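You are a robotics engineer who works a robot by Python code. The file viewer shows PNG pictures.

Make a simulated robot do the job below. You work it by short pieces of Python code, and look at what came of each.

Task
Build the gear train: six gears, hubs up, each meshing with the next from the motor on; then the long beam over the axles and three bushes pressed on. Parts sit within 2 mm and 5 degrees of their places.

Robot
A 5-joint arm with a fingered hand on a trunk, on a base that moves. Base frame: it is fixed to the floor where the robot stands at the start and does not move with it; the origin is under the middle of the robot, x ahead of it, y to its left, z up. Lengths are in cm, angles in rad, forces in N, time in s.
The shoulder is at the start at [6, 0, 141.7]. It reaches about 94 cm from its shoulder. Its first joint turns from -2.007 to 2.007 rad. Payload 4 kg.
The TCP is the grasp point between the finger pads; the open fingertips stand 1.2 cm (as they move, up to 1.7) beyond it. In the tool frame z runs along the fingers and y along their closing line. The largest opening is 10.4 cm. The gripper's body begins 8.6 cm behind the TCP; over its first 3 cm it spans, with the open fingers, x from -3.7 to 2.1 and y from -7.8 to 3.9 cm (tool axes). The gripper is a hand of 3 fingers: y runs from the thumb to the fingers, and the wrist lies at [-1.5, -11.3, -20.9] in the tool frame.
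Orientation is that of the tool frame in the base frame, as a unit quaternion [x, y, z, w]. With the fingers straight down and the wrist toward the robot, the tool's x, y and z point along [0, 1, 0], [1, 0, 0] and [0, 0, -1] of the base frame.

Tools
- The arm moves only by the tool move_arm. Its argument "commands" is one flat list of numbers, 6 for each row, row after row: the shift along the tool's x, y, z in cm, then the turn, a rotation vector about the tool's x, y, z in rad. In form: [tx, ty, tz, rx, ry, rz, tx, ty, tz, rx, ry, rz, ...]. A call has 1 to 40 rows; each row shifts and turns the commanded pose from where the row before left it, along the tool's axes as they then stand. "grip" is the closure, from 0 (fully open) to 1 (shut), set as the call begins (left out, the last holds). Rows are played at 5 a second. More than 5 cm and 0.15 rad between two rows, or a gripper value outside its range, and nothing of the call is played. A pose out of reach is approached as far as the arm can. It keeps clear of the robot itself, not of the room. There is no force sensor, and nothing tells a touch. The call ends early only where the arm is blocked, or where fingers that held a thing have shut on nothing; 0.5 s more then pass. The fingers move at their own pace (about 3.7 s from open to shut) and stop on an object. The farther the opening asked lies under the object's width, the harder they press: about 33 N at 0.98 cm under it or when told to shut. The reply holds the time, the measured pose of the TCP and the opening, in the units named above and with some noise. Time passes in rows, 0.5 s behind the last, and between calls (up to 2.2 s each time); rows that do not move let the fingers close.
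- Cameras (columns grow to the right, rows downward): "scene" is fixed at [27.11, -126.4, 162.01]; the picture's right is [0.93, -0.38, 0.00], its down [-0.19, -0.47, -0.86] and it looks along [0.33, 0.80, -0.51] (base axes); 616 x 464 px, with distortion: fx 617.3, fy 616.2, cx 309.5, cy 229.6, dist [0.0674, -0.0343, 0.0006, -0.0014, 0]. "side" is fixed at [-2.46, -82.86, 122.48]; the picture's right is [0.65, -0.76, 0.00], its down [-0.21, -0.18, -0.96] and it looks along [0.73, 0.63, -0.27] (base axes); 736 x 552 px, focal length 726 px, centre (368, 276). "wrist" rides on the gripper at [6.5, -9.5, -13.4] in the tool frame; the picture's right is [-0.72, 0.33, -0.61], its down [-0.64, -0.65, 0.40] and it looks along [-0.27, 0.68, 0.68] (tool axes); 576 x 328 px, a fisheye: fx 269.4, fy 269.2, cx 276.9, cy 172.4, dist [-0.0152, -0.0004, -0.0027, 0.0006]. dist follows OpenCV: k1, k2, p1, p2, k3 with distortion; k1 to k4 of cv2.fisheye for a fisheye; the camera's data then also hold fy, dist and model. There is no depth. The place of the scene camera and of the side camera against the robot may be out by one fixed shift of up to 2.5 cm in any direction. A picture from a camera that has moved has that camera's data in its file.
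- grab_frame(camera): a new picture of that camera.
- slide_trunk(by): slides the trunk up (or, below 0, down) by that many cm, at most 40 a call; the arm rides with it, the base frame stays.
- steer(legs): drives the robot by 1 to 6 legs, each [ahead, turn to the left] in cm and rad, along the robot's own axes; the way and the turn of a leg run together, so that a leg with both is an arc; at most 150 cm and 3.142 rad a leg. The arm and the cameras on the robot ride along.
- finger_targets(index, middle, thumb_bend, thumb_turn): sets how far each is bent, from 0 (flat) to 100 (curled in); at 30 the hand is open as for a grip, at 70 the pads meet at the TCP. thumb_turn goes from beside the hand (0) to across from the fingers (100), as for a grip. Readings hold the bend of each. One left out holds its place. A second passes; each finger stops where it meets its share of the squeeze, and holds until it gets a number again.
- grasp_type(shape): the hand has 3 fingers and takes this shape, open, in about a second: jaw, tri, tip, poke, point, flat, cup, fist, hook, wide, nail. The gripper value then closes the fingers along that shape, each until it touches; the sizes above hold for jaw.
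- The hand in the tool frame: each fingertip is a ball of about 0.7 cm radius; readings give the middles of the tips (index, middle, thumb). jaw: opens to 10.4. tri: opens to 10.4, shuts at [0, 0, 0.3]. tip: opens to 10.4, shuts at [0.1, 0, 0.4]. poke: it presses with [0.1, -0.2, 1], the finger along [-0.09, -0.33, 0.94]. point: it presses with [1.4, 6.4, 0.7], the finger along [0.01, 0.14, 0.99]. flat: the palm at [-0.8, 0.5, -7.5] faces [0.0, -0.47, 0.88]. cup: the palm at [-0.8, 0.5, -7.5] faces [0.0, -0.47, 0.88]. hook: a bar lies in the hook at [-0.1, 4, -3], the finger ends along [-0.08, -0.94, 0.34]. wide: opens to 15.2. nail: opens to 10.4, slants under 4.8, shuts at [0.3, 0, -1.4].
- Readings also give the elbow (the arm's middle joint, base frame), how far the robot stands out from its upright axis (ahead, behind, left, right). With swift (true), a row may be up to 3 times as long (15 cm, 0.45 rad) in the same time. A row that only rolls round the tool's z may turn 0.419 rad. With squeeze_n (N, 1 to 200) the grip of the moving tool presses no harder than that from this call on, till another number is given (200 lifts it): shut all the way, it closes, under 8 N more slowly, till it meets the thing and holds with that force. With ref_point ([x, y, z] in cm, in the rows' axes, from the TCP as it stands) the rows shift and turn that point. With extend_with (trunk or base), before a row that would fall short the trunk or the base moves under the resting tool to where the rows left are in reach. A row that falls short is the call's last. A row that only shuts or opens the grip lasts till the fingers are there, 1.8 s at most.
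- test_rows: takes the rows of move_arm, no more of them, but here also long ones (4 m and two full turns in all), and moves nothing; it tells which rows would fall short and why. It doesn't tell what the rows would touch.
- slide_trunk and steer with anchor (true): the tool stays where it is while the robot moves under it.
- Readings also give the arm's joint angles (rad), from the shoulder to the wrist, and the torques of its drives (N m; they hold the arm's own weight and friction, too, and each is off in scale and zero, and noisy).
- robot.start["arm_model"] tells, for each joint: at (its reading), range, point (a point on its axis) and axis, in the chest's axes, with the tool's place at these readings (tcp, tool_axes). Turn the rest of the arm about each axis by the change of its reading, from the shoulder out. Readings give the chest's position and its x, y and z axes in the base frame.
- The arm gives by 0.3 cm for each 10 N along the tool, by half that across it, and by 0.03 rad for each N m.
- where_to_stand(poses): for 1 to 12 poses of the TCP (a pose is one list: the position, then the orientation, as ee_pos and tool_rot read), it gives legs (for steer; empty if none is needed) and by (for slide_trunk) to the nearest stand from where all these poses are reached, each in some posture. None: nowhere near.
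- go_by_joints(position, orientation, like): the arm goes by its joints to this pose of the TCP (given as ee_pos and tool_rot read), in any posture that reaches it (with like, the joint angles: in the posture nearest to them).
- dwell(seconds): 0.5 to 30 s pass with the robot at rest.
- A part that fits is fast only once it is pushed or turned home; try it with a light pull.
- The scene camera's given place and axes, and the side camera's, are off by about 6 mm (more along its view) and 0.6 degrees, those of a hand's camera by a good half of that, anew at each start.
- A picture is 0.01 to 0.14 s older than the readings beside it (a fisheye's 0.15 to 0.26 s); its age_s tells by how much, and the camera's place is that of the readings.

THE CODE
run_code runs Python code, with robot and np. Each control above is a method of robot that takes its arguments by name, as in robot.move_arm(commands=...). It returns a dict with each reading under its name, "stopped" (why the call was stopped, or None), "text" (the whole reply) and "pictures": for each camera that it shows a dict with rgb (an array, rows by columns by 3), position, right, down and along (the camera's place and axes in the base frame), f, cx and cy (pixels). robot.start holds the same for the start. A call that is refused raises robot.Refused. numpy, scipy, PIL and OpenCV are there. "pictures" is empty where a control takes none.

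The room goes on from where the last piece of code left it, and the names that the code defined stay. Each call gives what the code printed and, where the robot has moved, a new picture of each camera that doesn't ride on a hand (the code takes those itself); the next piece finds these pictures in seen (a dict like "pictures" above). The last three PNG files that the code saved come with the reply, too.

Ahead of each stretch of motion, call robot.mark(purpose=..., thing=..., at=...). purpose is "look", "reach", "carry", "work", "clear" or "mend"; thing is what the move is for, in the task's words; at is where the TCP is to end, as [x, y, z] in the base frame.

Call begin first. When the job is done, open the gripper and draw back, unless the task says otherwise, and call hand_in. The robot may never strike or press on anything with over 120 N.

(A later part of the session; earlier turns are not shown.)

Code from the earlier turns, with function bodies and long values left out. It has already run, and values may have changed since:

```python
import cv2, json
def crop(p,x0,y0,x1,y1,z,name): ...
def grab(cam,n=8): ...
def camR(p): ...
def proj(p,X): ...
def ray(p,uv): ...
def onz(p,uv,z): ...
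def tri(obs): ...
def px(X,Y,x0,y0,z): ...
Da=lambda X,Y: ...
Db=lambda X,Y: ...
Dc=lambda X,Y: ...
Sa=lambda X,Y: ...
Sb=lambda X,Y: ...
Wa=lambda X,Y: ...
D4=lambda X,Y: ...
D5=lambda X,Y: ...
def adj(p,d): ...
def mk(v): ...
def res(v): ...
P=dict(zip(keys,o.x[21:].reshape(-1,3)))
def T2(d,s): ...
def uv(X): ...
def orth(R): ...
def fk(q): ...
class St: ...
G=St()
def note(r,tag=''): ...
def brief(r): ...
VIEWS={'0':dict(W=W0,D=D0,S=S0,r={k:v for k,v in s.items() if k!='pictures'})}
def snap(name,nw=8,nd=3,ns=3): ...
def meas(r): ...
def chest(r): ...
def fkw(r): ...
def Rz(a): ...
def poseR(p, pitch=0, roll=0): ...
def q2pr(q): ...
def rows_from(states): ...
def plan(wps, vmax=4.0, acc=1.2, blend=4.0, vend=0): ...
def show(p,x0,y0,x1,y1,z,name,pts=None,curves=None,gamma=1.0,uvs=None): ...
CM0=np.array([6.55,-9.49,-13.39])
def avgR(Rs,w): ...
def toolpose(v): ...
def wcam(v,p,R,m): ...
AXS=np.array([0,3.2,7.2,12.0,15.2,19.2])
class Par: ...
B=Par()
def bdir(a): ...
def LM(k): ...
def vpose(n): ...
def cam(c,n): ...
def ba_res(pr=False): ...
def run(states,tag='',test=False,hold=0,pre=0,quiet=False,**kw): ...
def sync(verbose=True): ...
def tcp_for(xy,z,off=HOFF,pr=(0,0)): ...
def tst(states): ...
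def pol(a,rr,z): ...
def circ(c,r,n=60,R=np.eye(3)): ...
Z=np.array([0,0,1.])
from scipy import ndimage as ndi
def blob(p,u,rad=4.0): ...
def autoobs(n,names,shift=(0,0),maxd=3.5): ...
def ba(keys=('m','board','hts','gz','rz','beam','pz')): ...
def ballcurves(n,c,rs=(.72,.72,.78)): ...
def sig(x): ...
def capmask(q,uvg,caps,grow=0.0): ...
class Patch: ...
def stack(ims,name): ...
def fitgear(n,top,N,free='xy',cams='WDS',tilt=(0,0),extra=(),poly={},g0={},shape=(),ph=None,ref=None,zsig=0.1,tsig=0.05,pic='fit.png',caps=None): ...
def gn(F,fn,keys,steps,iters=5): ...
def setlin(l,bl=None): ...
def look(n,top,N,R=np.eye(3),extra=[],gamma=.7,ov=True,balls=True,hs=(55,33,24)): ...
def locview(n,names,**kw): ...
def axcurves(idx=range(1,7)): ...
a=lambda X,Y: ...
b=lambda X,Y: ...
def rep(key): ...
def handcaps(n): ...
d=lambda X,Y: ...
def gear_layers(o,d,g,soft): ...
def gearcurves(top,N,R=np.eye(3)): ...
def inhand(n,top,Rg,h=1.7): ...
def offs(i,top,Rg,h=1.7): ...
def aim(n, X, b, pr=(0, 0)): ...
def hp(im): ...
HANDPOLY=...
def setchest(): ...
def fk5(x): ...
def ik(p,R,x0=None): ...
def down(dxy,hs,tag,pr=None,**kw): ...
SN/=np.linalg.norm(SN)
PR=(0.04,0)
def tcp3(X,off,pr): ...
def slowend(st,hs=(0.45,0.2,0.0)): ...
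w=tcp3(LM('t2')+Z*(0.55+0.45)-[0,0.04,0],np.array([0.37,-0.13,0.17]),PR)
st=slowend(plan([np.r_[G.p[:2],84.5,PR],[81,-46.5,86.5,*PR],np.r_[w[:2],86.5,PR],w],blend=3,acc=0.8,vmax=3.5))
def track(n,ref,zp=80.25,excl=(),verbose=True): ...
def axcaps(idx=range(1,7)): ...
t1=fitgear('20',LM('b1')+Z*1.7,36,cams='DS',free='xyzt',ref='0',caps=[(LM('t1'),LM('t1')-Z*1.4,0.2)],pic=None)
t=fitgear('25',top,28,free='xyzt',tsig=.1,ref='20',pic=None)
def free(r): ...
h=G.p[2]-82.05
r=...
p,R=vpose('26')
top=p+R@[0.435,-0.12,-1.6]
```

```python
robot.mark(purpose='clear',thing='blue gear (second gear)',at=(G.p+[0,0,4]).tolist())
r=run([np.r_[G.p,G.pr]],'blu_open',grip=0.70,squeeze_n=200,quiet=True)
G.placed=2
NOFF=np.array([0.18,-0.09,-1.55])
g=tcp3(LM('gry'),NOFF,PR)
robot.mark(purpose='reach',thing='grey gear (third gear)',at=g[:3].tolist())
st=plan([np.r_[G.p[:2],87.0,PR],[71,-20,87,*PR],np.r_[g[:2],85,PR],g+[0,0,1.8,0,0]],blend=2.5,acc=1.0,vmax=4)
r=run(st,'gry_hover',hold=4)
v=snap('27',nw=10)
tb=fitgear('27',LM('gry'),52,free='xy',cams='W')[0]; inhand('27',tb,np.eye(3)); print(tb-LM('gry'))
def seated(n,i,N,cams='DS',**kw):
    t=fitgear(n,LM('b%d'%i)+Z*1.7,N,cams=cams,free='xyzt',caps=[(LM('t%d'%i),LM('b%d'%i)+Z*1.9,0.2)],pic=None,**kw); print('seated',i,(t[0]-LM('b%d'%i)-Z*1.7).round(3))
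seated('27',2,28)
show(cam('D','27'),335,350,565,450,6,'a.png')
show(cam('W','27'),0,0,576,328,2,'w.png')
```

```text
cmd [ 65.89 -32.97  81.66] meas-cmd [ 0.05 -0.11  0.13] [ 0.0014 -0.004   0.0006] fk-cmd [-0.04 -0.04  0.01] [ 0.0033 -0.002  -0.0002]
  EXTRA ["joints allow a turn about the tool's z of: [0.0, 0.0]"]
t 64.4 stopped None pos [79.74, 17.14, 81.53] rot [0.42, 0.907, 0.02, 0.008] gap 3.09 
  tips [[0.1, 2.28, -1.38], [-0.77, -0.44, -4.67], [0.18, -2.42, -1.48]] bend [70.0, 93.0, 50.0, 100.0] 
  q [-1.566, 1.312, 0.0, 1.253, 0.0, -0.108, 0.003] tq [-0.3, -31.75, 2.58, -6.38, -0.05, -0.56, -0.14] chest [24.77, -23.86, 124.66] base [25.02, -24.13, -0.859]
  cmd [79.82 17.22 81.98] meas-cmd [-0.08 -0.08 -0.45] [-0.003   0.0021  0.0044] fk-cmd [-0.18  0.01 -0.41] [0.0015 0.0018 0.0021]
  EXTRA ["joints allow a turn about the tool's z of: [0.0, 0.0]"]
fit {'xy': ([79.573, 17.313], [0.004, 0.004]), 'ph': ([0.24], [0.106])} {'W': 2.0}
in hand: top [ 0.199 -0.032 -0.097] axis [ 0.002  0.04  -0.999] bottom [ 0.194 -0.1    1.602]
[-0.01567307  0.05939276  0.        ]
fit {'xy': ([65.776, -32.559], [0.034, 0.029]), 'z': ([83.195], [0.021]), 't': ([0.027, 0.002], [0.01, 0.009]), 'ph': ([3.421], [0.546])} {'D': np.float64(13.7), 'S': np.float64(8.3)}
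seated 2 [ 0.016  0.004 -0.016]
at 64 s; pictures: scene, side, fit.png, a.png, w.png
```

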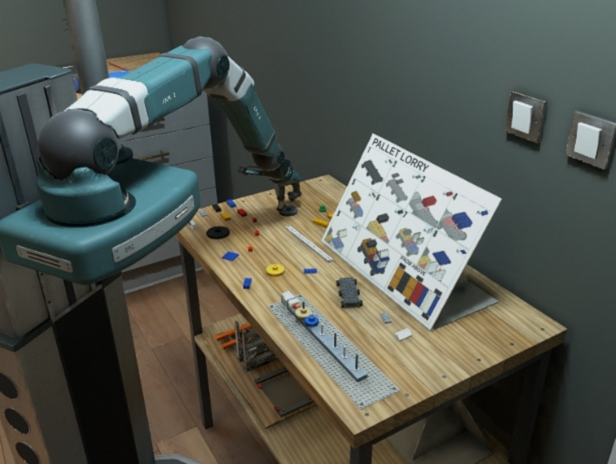

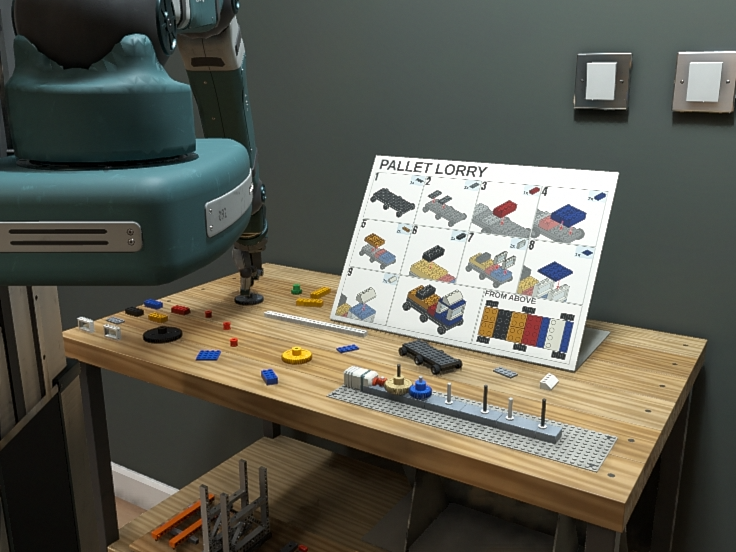

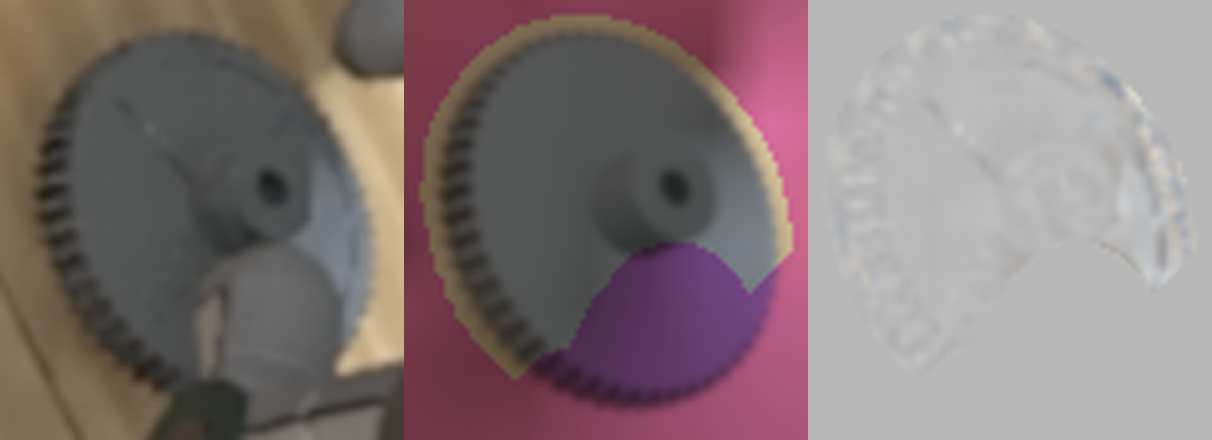

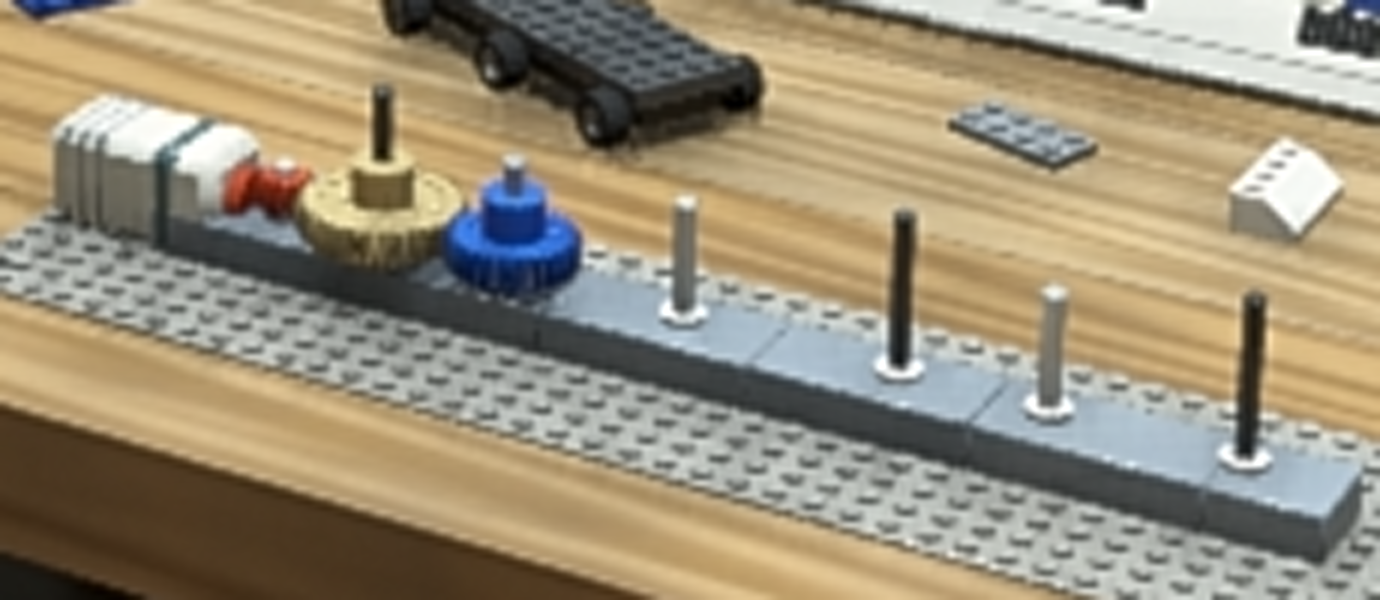

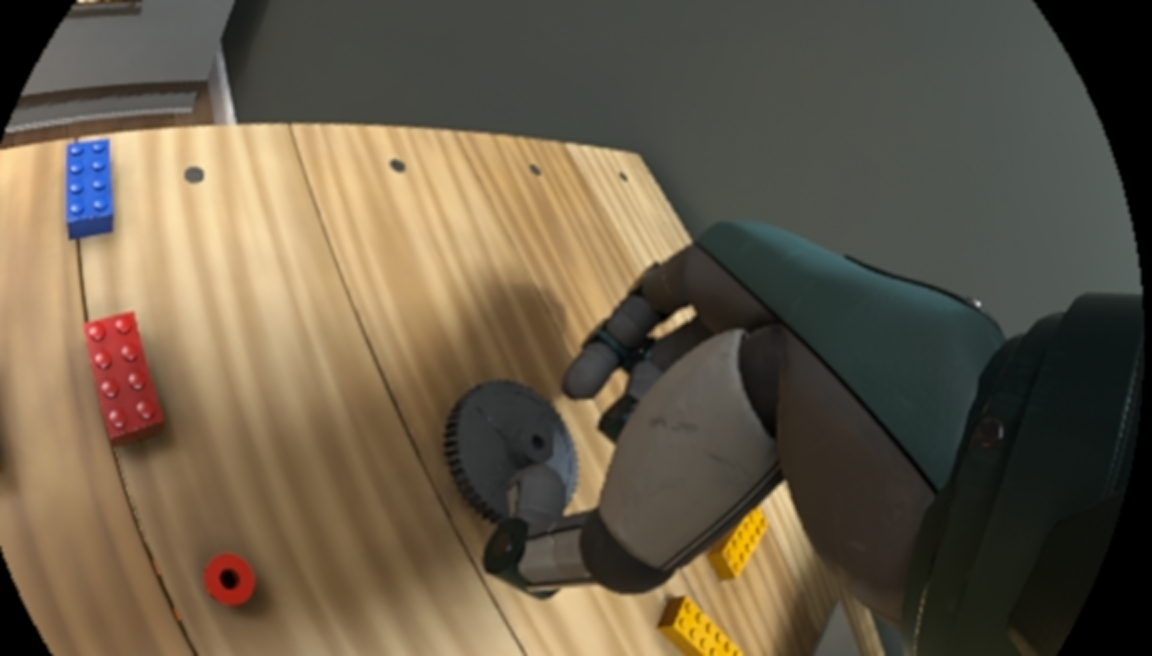

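```python
p_old,R_old,pr_old=G.p.copy(),G.R.copy(),G.pr.copy(); sync()
if np.linalg.norm(G.p-p_old)<0.1: G.p,G.R,G.pr=p_old,R_old,pr_old
VIEWS['27']['cmd']=(G.p.copy(),G.R.copy())
w=aim('27',tb,NOFF,PR); w0=tcp3(tb,NOFF,PR); print(w,w0); w=(w+w0)/2; w[2]=tb[2]-1.55+0.22
r=run(plan([w],acc=0.5,vmax=0.8),'gry_down',grip=0.79,hold=3)
v=snap('28',nd=1,ns=1)
t=fitgear('28',tb,52,free='xyz',cams='W',pic=None); inhand('28',*t[:2])
t=fitgear('28',tb,52,free='xy',cams='W',pic=None); inhand('28',*t[:2])
look('28',t[0],52)
```

```text
sync [79.817 17.202 81.981] change [-0.004 -0.014 -0.   ] [-0.0001  0.0001  0.0004] pr [0.0401 0.0003] infeasible [-0. -0.  0.] rms 0.042
[79.89544726 17.30840123 80.53157195  0.04        0.        ] [79.80553674 17.27567866 80.18116036  0.04        0.        ]
t 65.9 stopped None pos [79.91, 17.16, 80.3] rot [0.42, 0.907, 0.02, 0.007] gap 2.2 
  tips [[0.22, 1.79, -1.38], [-0.91, -0.41, -4.69], [0.22, -1.84, -1.48]] bend [72.0, 93.0, 50.0, 100.0] 
  q [-1.566, 1.353, 0.0, 1.21, 0.0, -0.106, 0.003] tq [-0.37, -31.79, 2.39, -6.35, -0.06, -0.55, -0.12] chest [24.77, -23.86, 124.66] base [25.02, -24.14, -0.859]
  cmd [79.85 17.29 80.4 ] meas-cmd [ 0.06 -0.13 -0.1 ] [-0.0022  0.0039  0.005 ] fk-cmd [-0.03  0.08 -0.17] [0.0015 0.0018 0.0028]
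  EXTRA ["joints allow a turn about the tool's z of: [0.0, 0.0]"]
fit {'xy': ([79.681, 17.285], [0.019, 0.006]), 'z': ([81.653], [0.02]), 'ph': ([0.313], [0.119])} {'W': 2.0}
in hand: top [ 0.145 -0.108 -1.386] axis [ 0.003  0.04  -0.999] bottom [ 0.14  -0.175  0.312]
fit {'xy': ([79.615, 17.265], [0.004, 0.005]), 'ph': ([0.157], [0.11])} {'W': 2.0}
in hand: top [ 0.173 -0.169 -1.462] axis [ 0.003  0.04  -0.999] bottom [ 0.169 -0.236  0.237]
W crop 222 164 8; D crop 216 262 10; S crop 264 184 10;
at 66 s; pictures: scene, side, look.png
```

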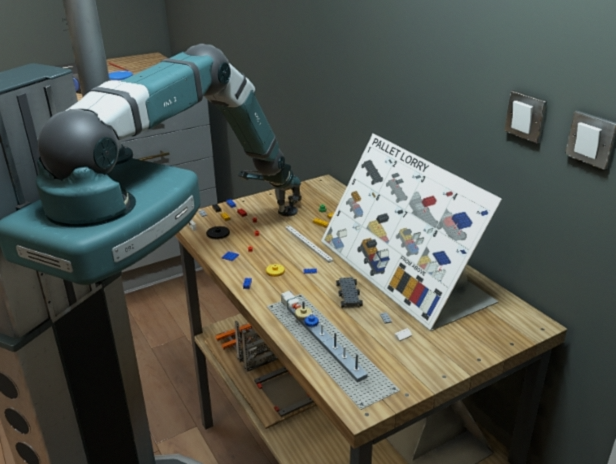

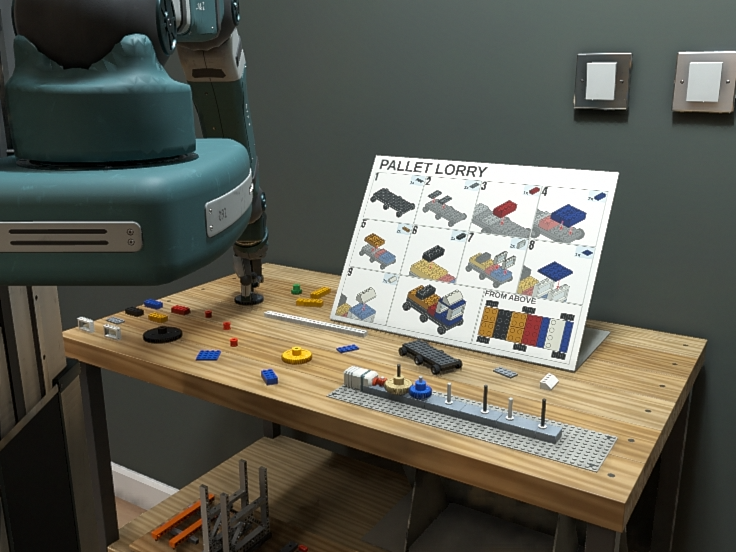

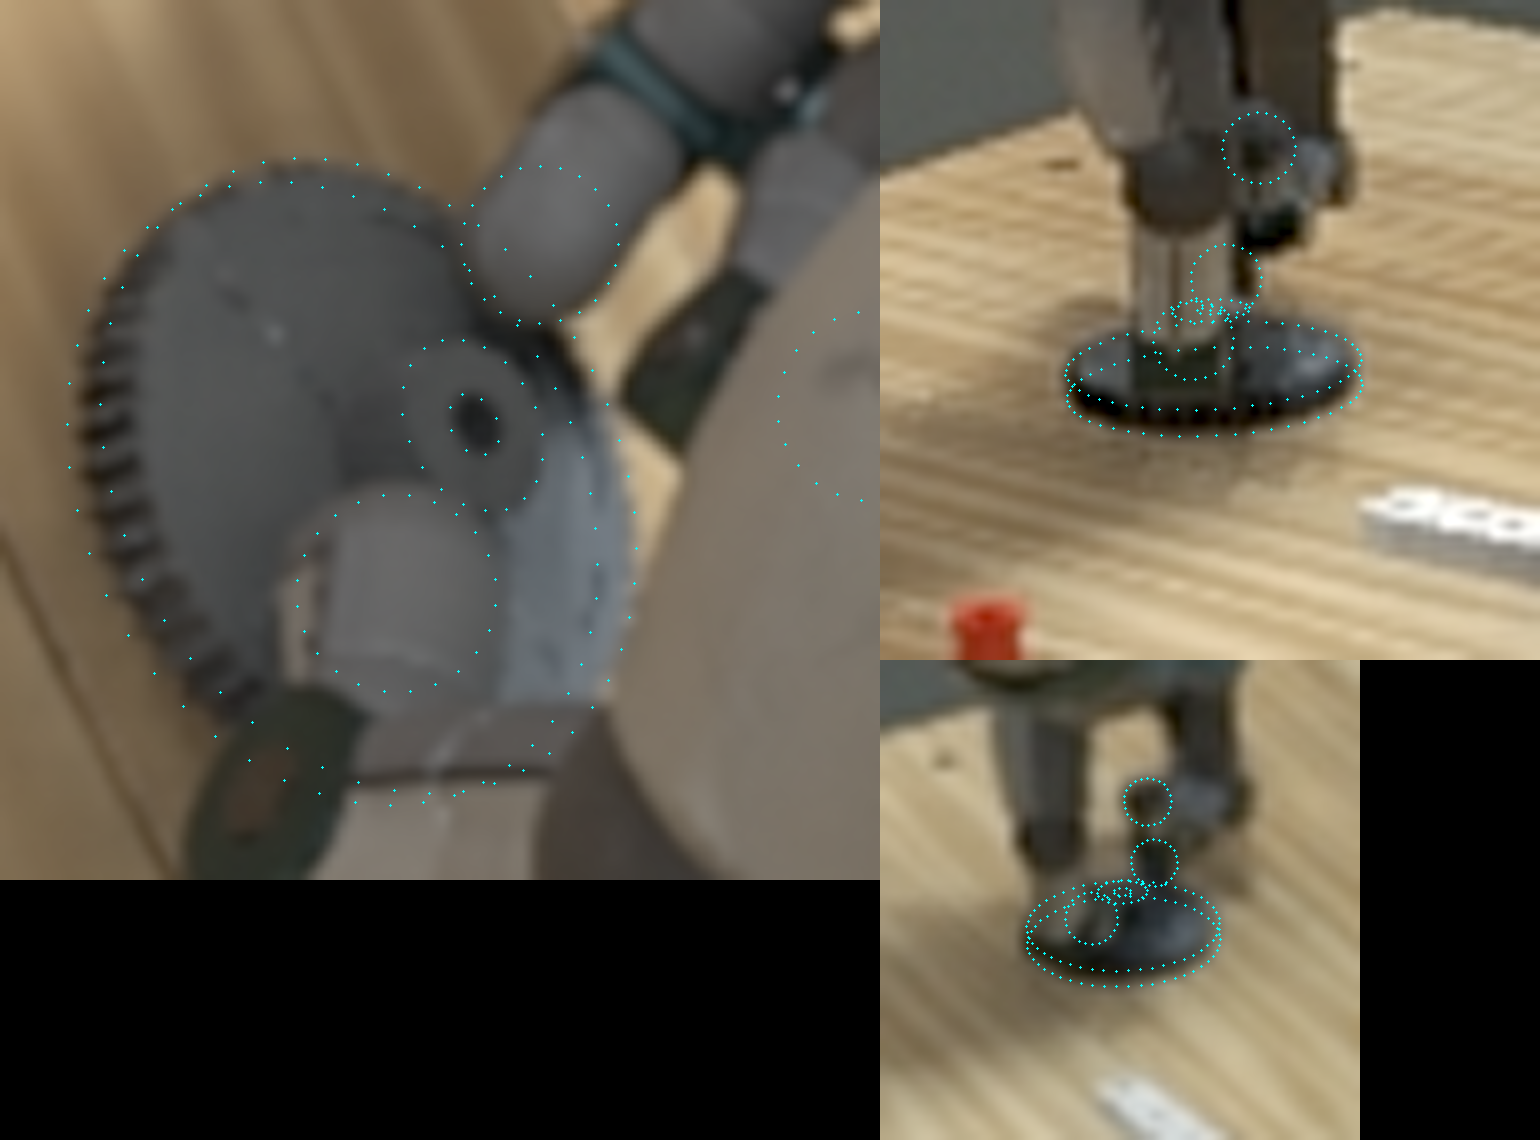

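```python
def pinch(name,n,N,thing,place,dtool=(0,0),dz=0.24,sq=6):
    d=G.R@[dtool[0],dtool[1],0]
    r=down(d[:2],(dz*.45,dz),name+'_close',grip=1.0,squeeze_n=sq,hold=7)
    tips=np.array(r['fingertips']); assert 2.2<tips[0,1]-tips[2,1]<2.85
    robot.mark(purpose='carry',thing=thing,at=(place+[0,0,0.1]).tolist())
    r=down((0,0),(-0.4,-1.0,-1.5),name+'_lift',hold=1)
    snap(n,nd=1,ns=1); p,R=vpose(n); top=p+R@[0.2,-0.09,-1.57]
    t=fitgear(n,top,N,free='xyt',cams='W',tsig=.1,pic=None); a=inhand(n,*t[:2]); look(n,t[0],N,t[1]); return a
a,ax=pinch('gry','29',52,'grey gear (third gear)',LM('b3'),(-0.02,-0.07),0.26)
```

```text
t 67.8 stopped None pos [79.92, 17.35, 80.1] rot [0.42, 0.907, 0.02, 0.008] gap 0.83 
  tips [[0.35, 0.95, -1.5], [-0.9, -0.41, -5.56], [0.24, -1.29, -1.43]] bend [74.0, 99.0, 50.0, 100.0] 
  q [-1.566, 1.356, 0.0, 1.208, 0.0, -0.108, 0.003] tq [-0.02, -30.16, 2.46, -6.42, -0.05, -0.38, -0.15] chest [24.77, -23.86, 124.66] base [25.02, -24.13, -0.859]
  cmd [79.81 17.23 80.14] meas-cmd [ 0.11  0.12 -0.04] [-0.003   0.0021  0.0047] fk-cmd [ 0.01  0.15 -0.02] [0.0004 0.0018 0.0024]
  EXTRA ["joints allow a turn about the tool's z of: [0.0, 0.0]"]
t 68.9 stopped None pos [79.74, 17.22, 81.56] rot [0.42, 0.907, 0.02, 0.008] gap 0.82 
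  tips [[0.35, 0.95, -1.5], [-0.88, -0.28, -5.83], [0.24, -1.29, -1.43]] bend [74.0, 100.0, 50.0, 100.0] 
  q [-1.566, 1.316, 0.0, 1.246, 0.0, -0.105, 0.003] tq [-0.41, -31.44, 2.57, -6.94, -0.03, -0.48, -0.09] chest [24.77, -23.86, 124.66] base [25.02, -24.14, -0.859]
  cmd [79.81 17.23 81.64] meas-cmd [-0.07 -0.01 -0.08] [-0.003   0.0021  0.0047] fk-cmd [-0.09  0.05 -0.13] [0.0015 0.0018 0.0025]
  EXTRA ["joints allow a turn about the tool's z of: [0.0, 0.0]"]
fit {'xy': ([79.521, 17.278], [0.007, 0.007]), 't': ([0.002, 0.003], [0.005, 0.002]), 'ph': ([1.302], [0.101])} {'W': 2.0}
in hand: top [ 0.193 -0.097 -1.57 ] axis [-0.001  0.041 -0.999] bottom [ 0.194 -0.167  0.128]
W crop 223 162 8; D crop 215 255 10; S crop 263 180 10;
at 69 s; pictures: scene, side, look.png
```

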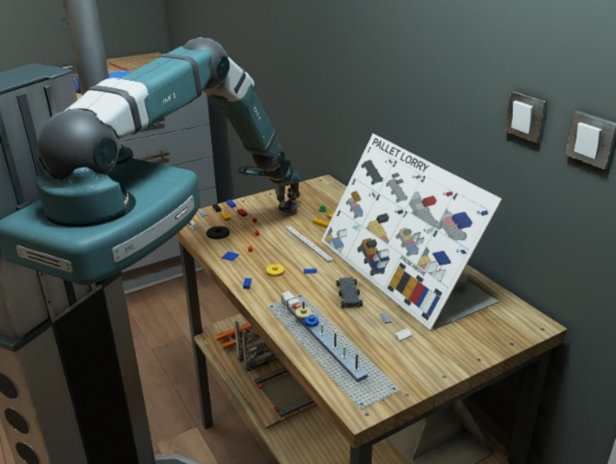

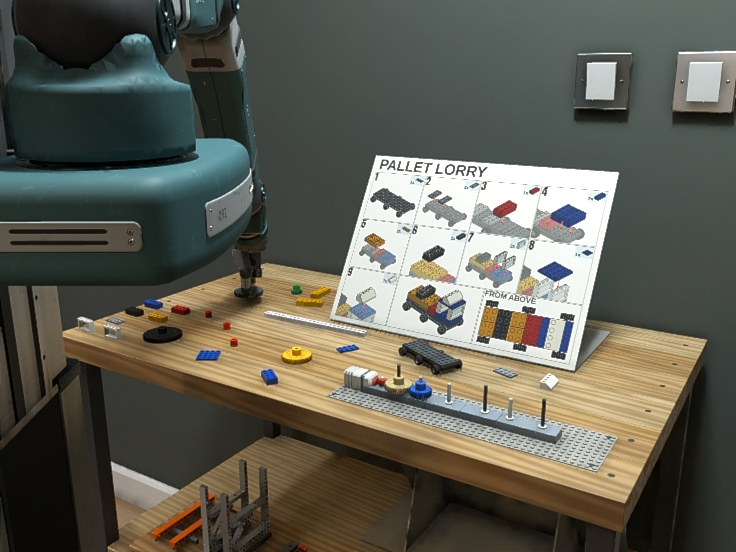

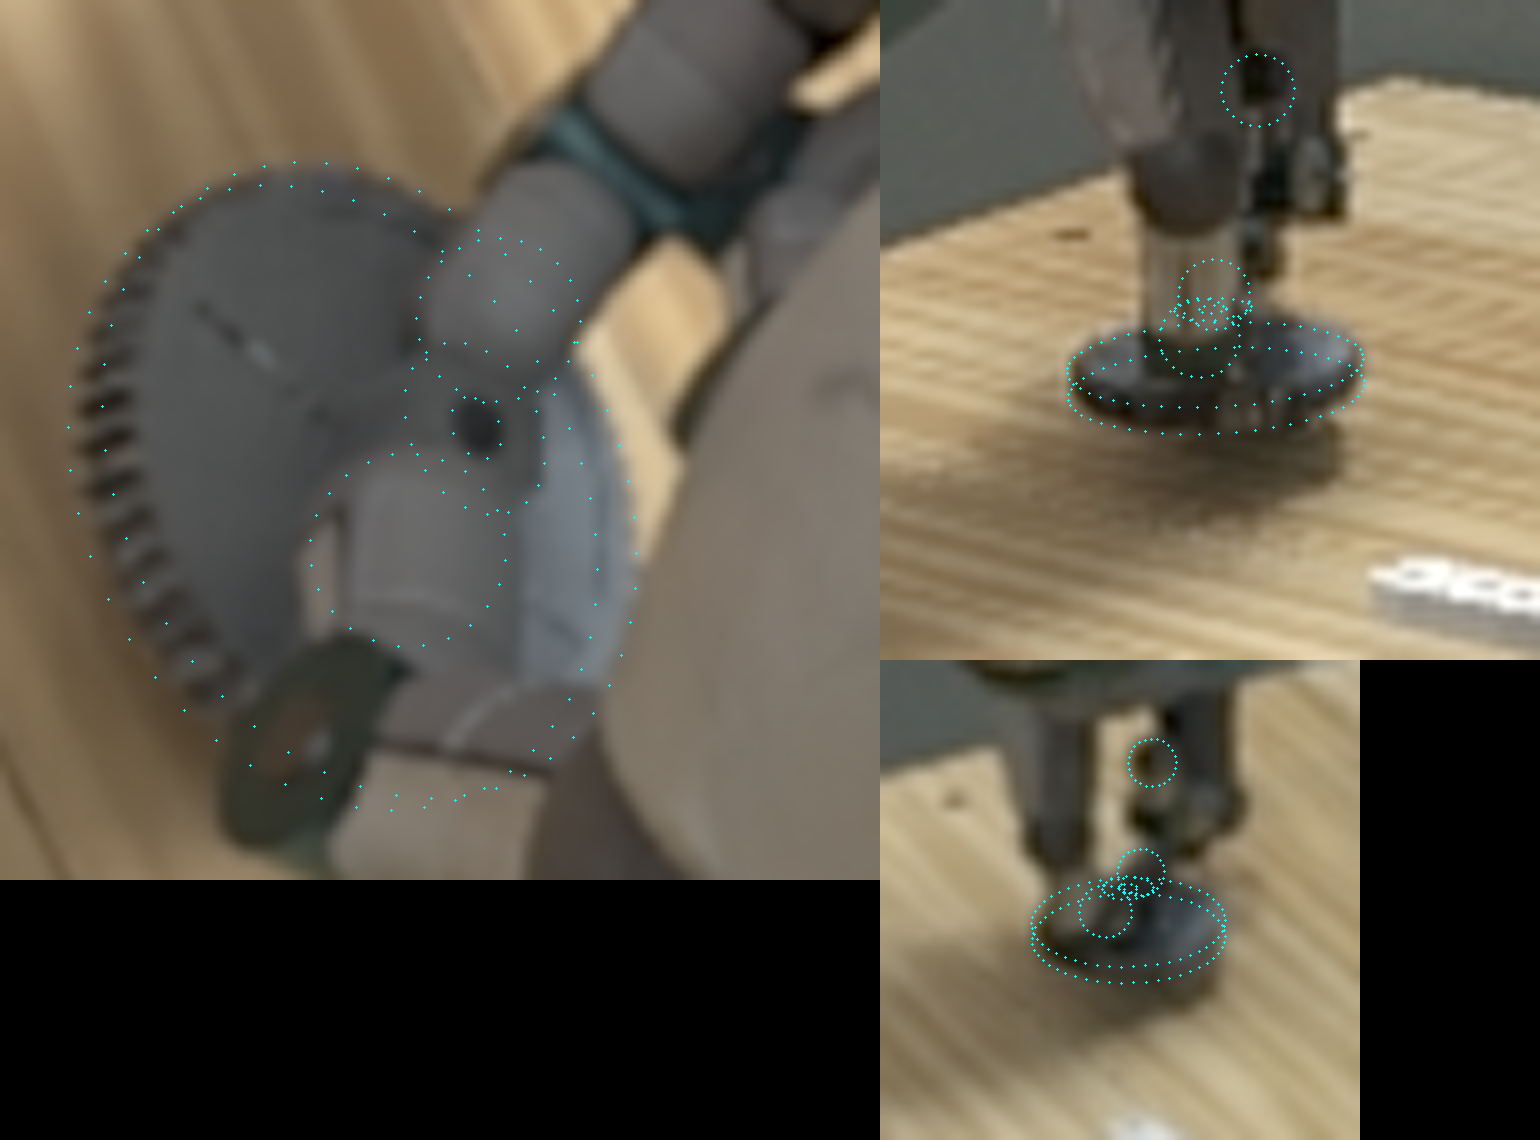

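```python
def carry(name,n,ref,i,N,a,ax,via,bg):
    w=tcp3(LM('t%d'%i)+Z*(0.55+0.45),a-1.7*ax,PR)
    st=slowend(plan([np.r_[G.p[:2],85.5,PR]]+[np.r_[x,PR] for x in via]+[np.r_[w[:2],86.7,PR],w],blend=3,acc=0.8,vmax=3.5))
    run(st,name+'_carry',hold=3); snap(n,nw=16); return measure(n,ref,i,N,a,bg)
def measure(n,ref,i,N,a,bg,pic='fit.png'):
    p,R=vpose(n); top=p+R@a
    track(n,ref,excl=[proj(cam('W',n),np.vstack(gearcurves(top,N+2)))]); p,R=vpose(n); top=p+R@a
    t=fitgear(n,top,N,free='xyt',cams='W',tsig=.1,pic=None); offs(i,*t[:2])
    t=fitgear(n,top,N,free='xyzt',tsig=.1,ref=bg,pic=pic); inhand(n,*t[:2]); offs(i,*t[:2])
    look(n,t[0]-Z*1.5,0,extra=gearcurves(t[0],N,t[1])+axcurves(),balls=False,hs=(73,41,24)); return t
t=carry('gry','30','24',3,52,a,ax,[[71,-20,87]],'27')
```

```text
t 74.4 stopped None pos [66.44, -36.82, 84.53] rot [0.792, 0.611, 0.014, 0.016] gap 0.82 
  tips [[0.35, 0.95, -1.5], [-0.88, -0.28, -5.83], [0.24, -1.29, -1.43]] bend [74.0, 100.0, 50.0, 100.0] 
  q [-0.6, 0.983, 0.0, 2.374, 0.0, -0.904, 0.002] tq [-0.26, -21.29, 2.54, -0.28, -0.03, -0.54, -0.1] chest [24.77, -23.87, 124.66] base [25.02, -24.14, -0.859]
  cmd [ 66.47 -36.75  84.62] meas-cmd [-0.03 -0.07 -0.09] [-0.0024  0.0026  0.0017] fk-cmd [-0.05 -0.05 -0.11] [-0.0027  0.001   0.0046]
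  EXTRA ["joints allow a turn about the tool's z of: [0.0, 0.0]"]
track 30 77 med px 0.5 d [-0.002  0.035  0.001 -0.    -0.     0.001] pose [ 66.421 -36.78   84.529] -cmd [-0.048 -0.033 -0.092]
fit {'xy': ([66.263, -36.549], [0.008, 0.006]), 't': ([0.006, -0.022], [0.002, 0.003]), 'ph': ([1.892], [0.107])} {'W': 2.0}
bottom-axle tip [-0.062 -0.021  0.458] top-axle [-0.099 -0.031  2.158] axis [-0.022 -0.006  1.   ]
fit {'xy': ([66.253, -36.523], [0.006, 0.004]), 'z': ([86.169], [0.005]), 't': ([0.011, -0.001], [0.002, 0.002]), 'ph': ([2.003], [0.096])} {'W': 2.0, 'D': np.float64(6.0), 'S': np.float64(5.7)}
in hand: top [ 0.209 -0.158 -1.648] axis [-0.009  0.045 -0.999] bottom [ 0.225 -0.234  0.051]
bottom-axle tip [-0.107  0.015  0.533] top-axle [-0.109 -0.004  2.233] axis [-0.001 -0.011  1.   ]
W crop 191 151 6; D crop 407 340 8; S crop 297 298 10;
at 74 s; pictures: scene, side, fit.png, look.png
```

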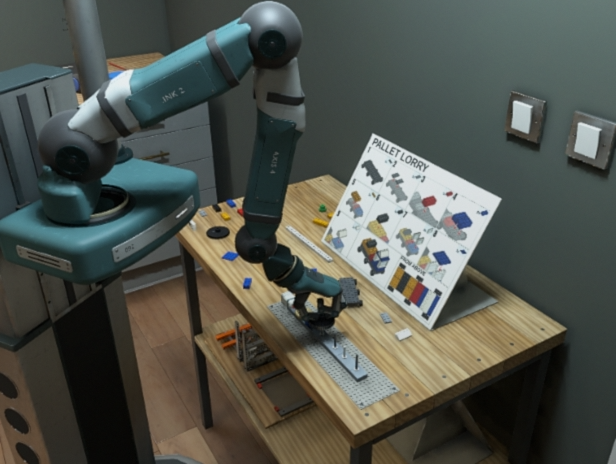

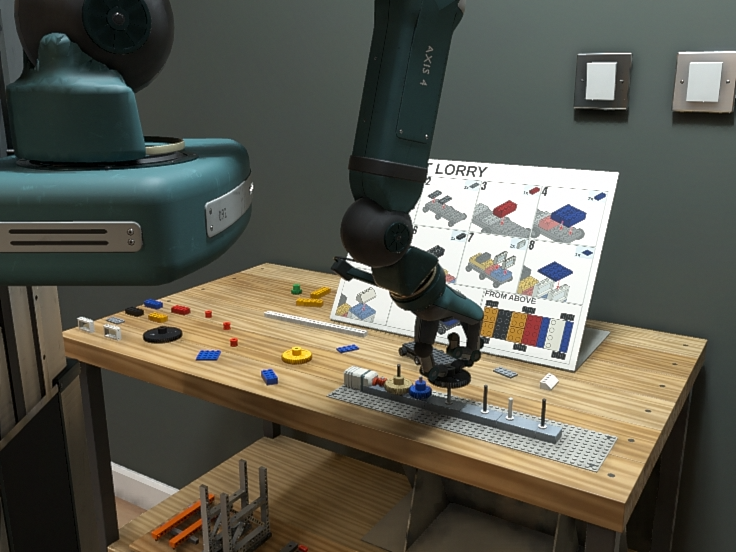

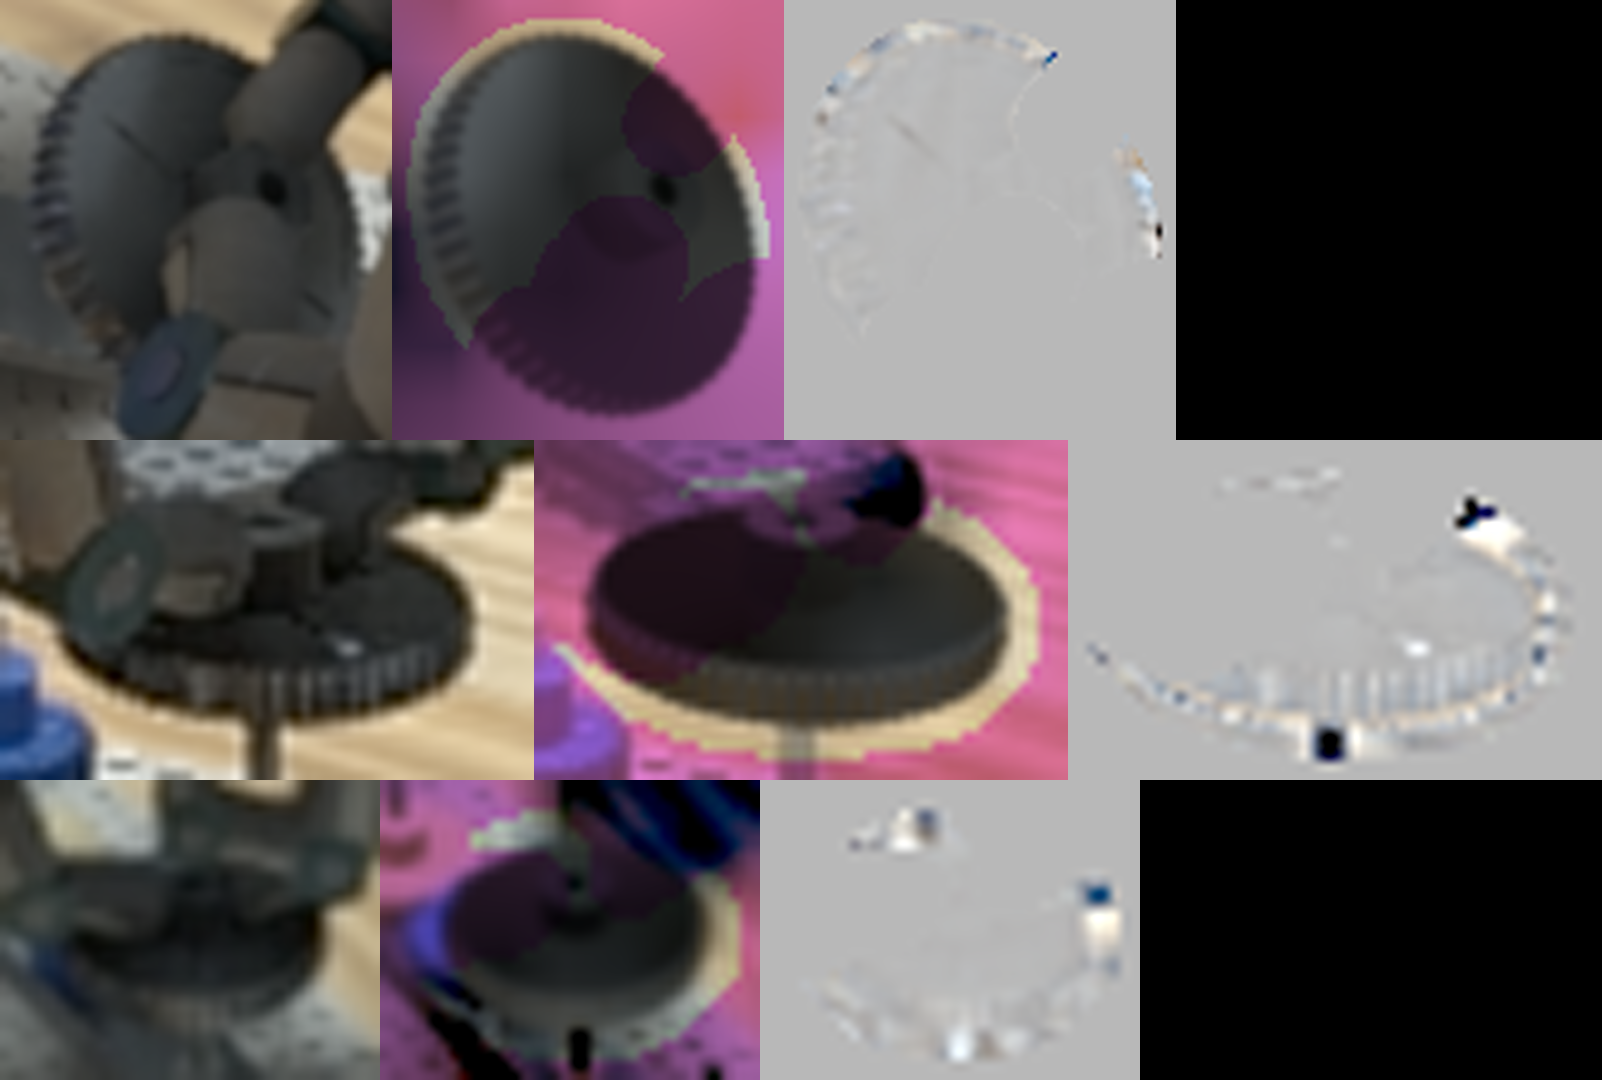

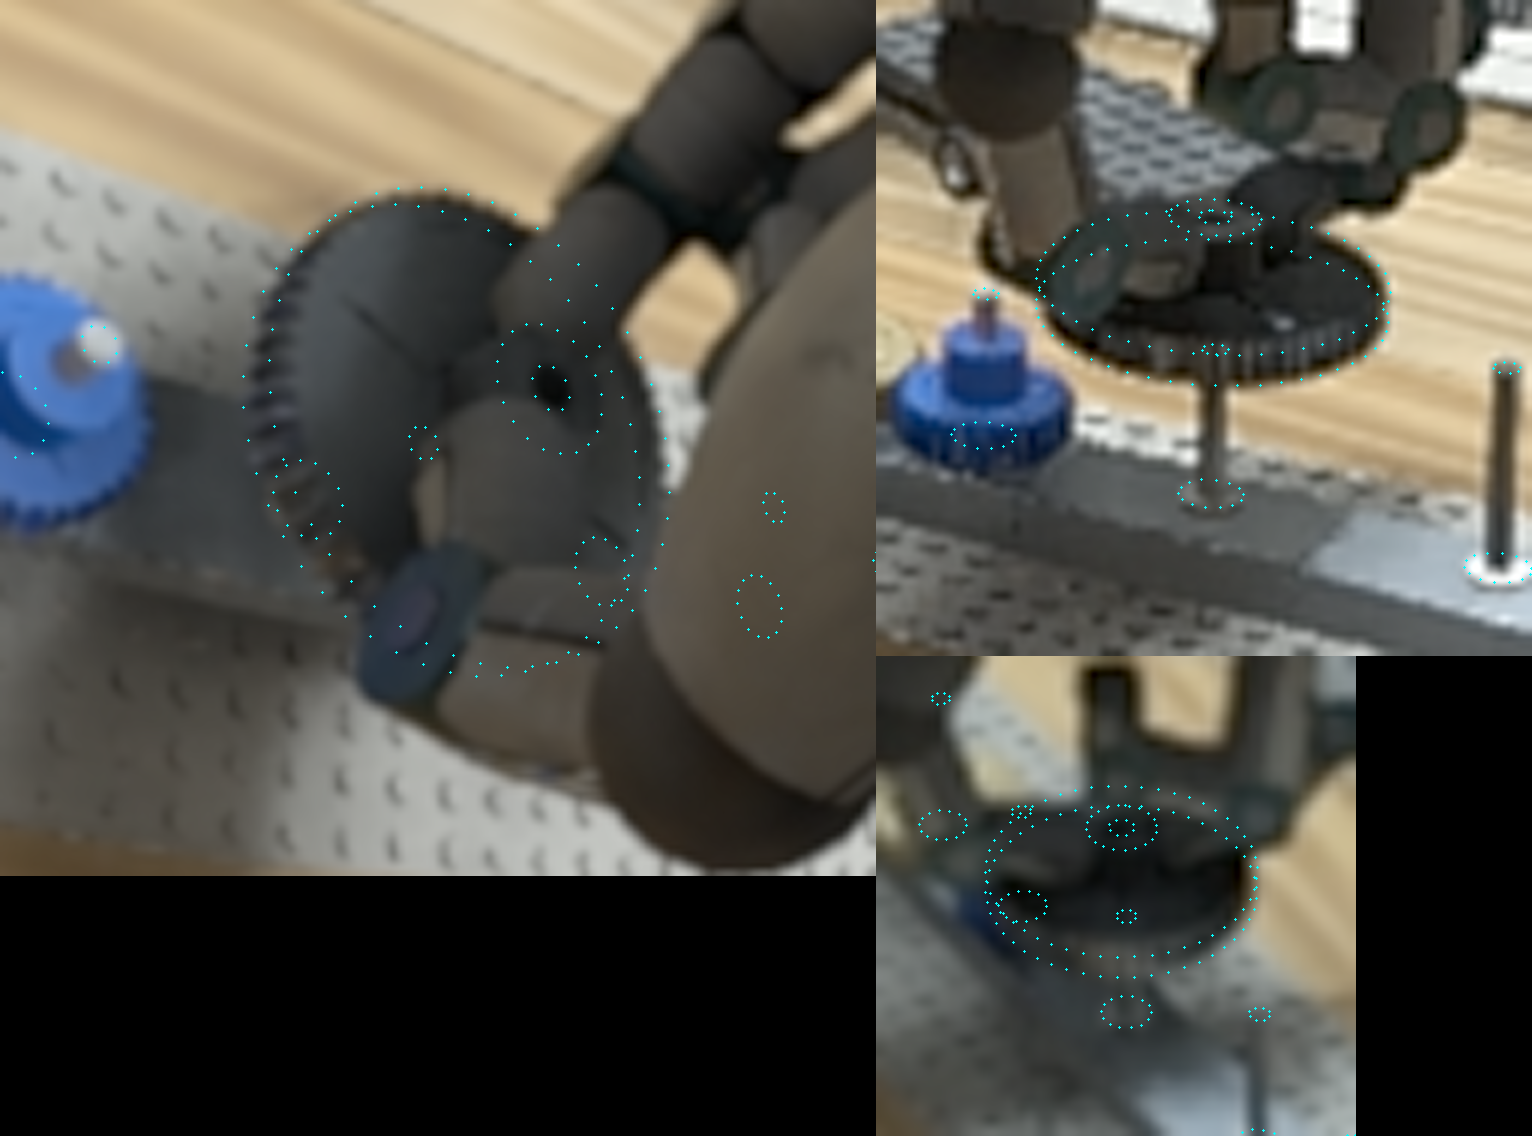

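```python
def insert(name,n,ref,i,N,dxy,gap):
    r=down(dxy,(gap*.45,gap-0.08,gap+0.13,gap+0.35),name+'_in1',hold=2)
    if free(r):
        h=G.p[2]-82.05; hs=[x for x in (0.4,0.95,1.5) if x<h-0.6]+[h-0.45,h-0.22,h]
        r=down((-0.02,0),hs,name+'_in2',hold=1)
        if free(r): r=down((0,0),(0.2,0.40),name+'_seat',hold=2)
    snap(n,nw=8); track(n,ref)
    look(n,LM('b%d'%i)+Z*1.2,0,extra=gearcurves(LM('b%d'%i)+Z*1.7,N)+axcurves([i]),balls=False,hs=(73,41,24))
insert('gry','31','30',3,52,(0.07,-0.01),0.58)
```

```text
t 75.7 stopped None pos [66.54, -36.71, 83.64] rot [0.792, 0.611, 0.013, 0.016] gap 0.87 
  tips [[0.27, 1.07, -1.37], [-0.88, -0.28, -5.83], [0.24, -1.29, -1.43]] bend [74.0, 100.0, 50.0, 100.0] 
  q [-0.6, 1.016, 0.0, 2.354, 0.0, -0.916, 0.002] tq [-0.41, -20.75, 2.4, -0.31, -0.02, -0.47, -0.12] chest [24.76, -23.87, 124.66] base [25.02, -24.14, -0.859]
  cmd [ 66.54 -36.76  83.69] meas-cmd [ 0.    0.05 -0.05] [-0.0012  0.001   0.0019] fk-cmd [-0.11 -0.05 -0.14] [-0.0017  0.001   0.0047]
  EXTRA ["joints allow a turn about the tool's z of: [0.0, 0.0]"]
t 77.0 stopped None pos [66.36, -36.85, 82.05] rot [0.792, 0.611, 0.013, 0.016] gap 0.87 
  tips [[0.27, 1.07, -1.37], [-0.88, -0.28, -5.83], [0.24, -1.29, -1.43]] bend [74.0, 100.0, 50.0, 100.0] 
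  q [-0.6, 1.07, 0.0, 2.323, 0.0, -0.939, 0.0] tq [0.0, -19.21, 2.63, 1.44, -0.04, 0.0, -0.16] chest [24.79, -23.87, 124.66] base [25.02, -24.14, -0.859]
  cmd [ 66.52 -36.76  82.05] meas-cmd [-0.16 -0.09  0.  ] [-0.0012  0.001   0.0018] fk-cmd [-0.14 -0.04 -0.09] [-0.0014 -0.0003  0.003 ]
  EXTRA ["joints allow a turn about the tool's z of: [0.0, 0.0]"]
track 31 108 med px 0.26 d [ 0.03  -0.012  0.138  0.    -0.    -0.   ] pose [ 66.428 -36.822  82.202] -cmd [-0.091 -0.065  0.152]
W crop 194 148 6; D crop 408 354 8; S crop 298 306 10;
at 77 s; pictures: scene, side, look.png
```

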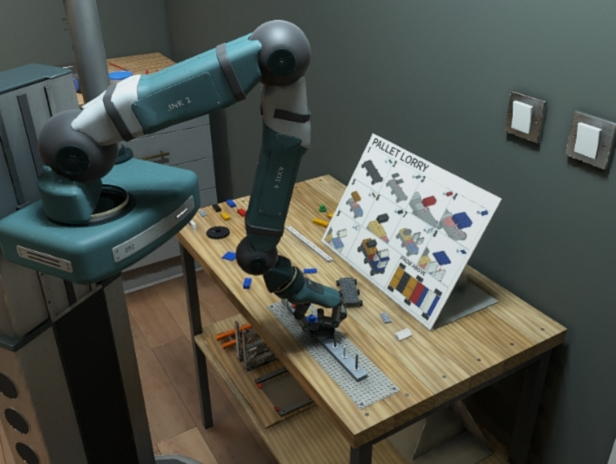

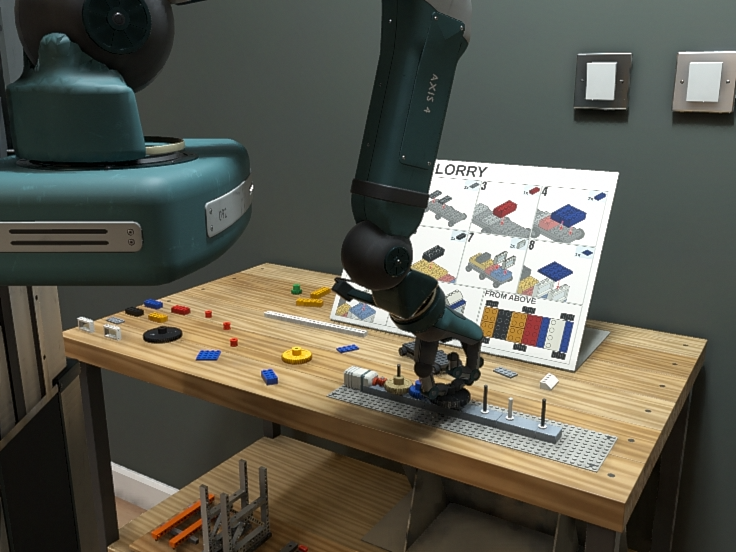

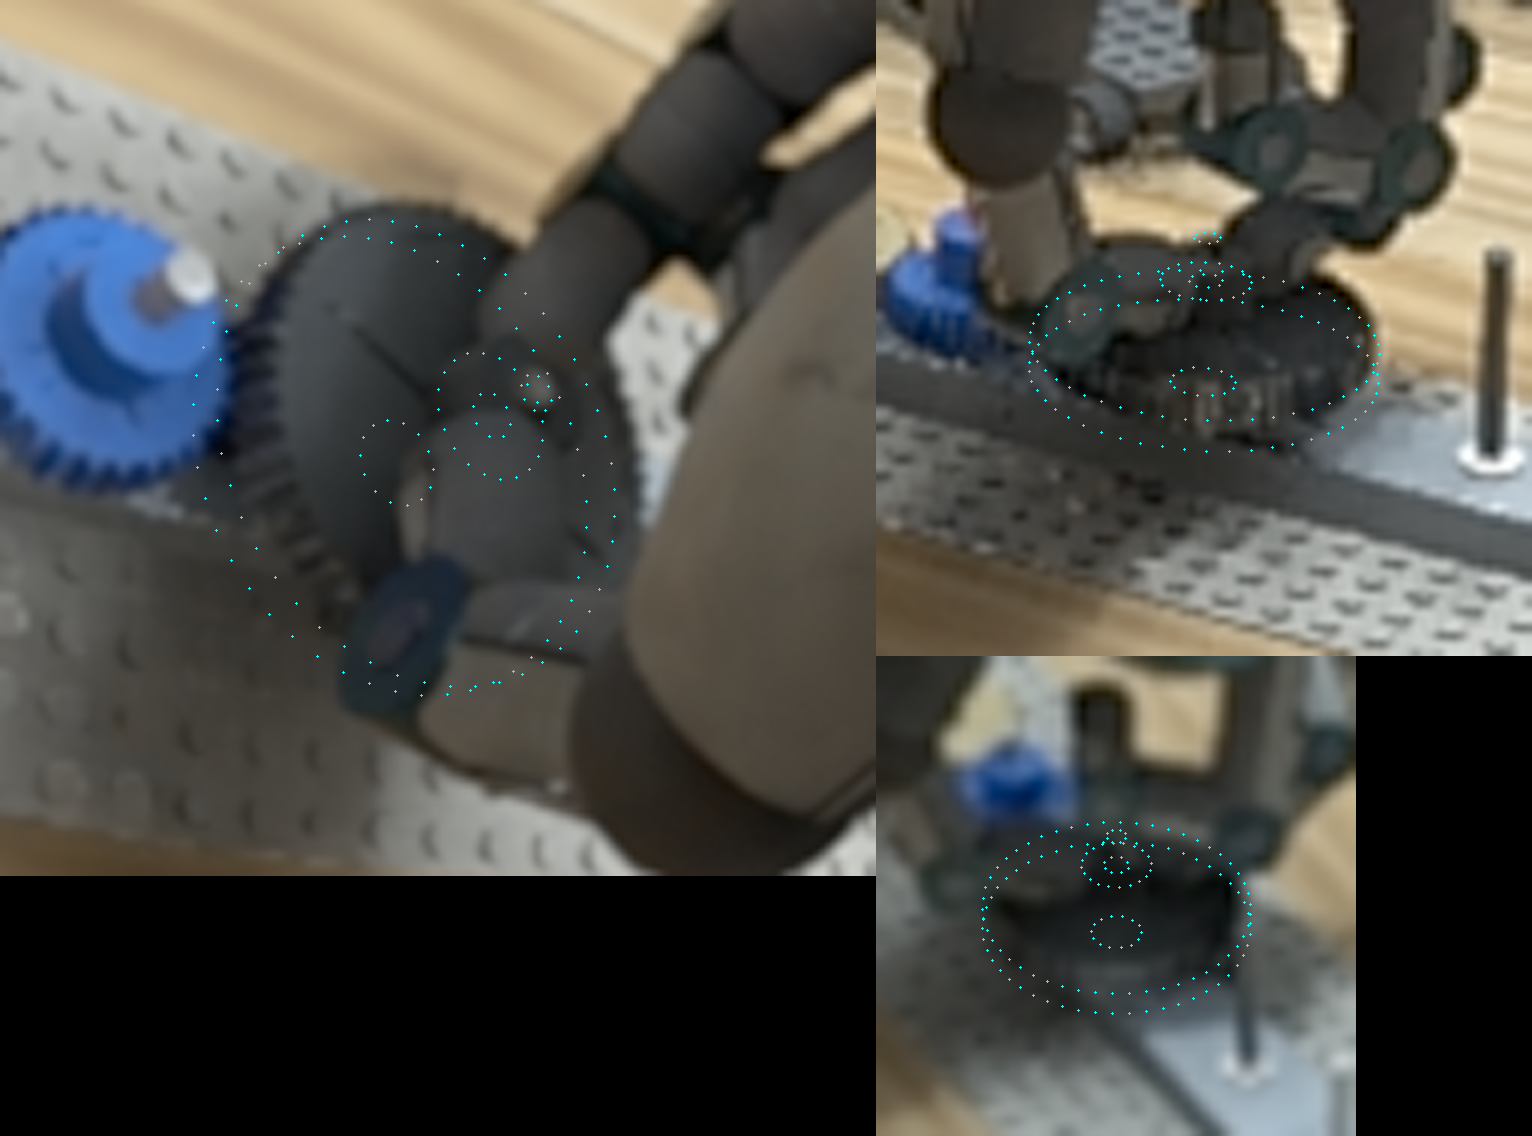

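```python
snap('31',nw=24); 
def phase_at(g,dirv):
    # fraction of a pitch by which the line of centres lies past a tooth's middle (counter-clockwise)
    return ((np.arctan2(dirv[1],dirv[0])*g['N']-g['ph'])/(2*np.pi))%1
e1=bdir(B.v['board'][3])
tb2=fitgear('31',LM('b2')+Z*1.7,28,cams='W',free='xy',caps=[(LM('t2'),LM('b2')+Z*1.8,0.25)],pic='a.png')
tb0=fitgear('30',LM('b2')+Z*1.7,28,cams='W',free='xy',caps=[(LM('t2'),LM('b2')+Z*1.8,0.25)],pic=None)
p,R=vpose('31'); tg=fitgear('31',p+R@[0.2,-0.13,-1.61],52,cams='W',free='xyt',pic='b.png')
print(tb2[0]-LM('b2'),tg[0]-LM('b3'))
print('blue',phase_at(tb0[2],e1),phase_at(tb2[2],e1),'grey',phase_at(t[2],-e1),phase_at(tg[2],-e1))
show(cam('W','31'),195,175,265,245,14,'W.png',gamma=.55)
```

```text
fit {'xy': ([65.793, -32.573], [0.003, 0.003]), 'ph': ([4.65], [0.098])} {'W': np.float64(4.5)}
fit {'xy': ([65.79, -32.577], [0.004, 0.004]), 'ph': ([4.528], [0.122])} {'W': np.float64(4.6)}
fit {'xy': ([66.328, -36.544], [0.01, 0.007]), 't': ([0.021, -0.021], [0.002, 0.004]), 'ph': ([1.334], [0.127])} {'W': 2.0}
[ 0.03236745 -0.00957221  1.7       ] [-0.03372975 -0.02571369  2.29340624]
blue 0.9519707028164204 0.9324516303672485 grey 0.9303307480000296 0.03679745238916787
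at 77 s; pictures: a.png, b.png, W.png
```

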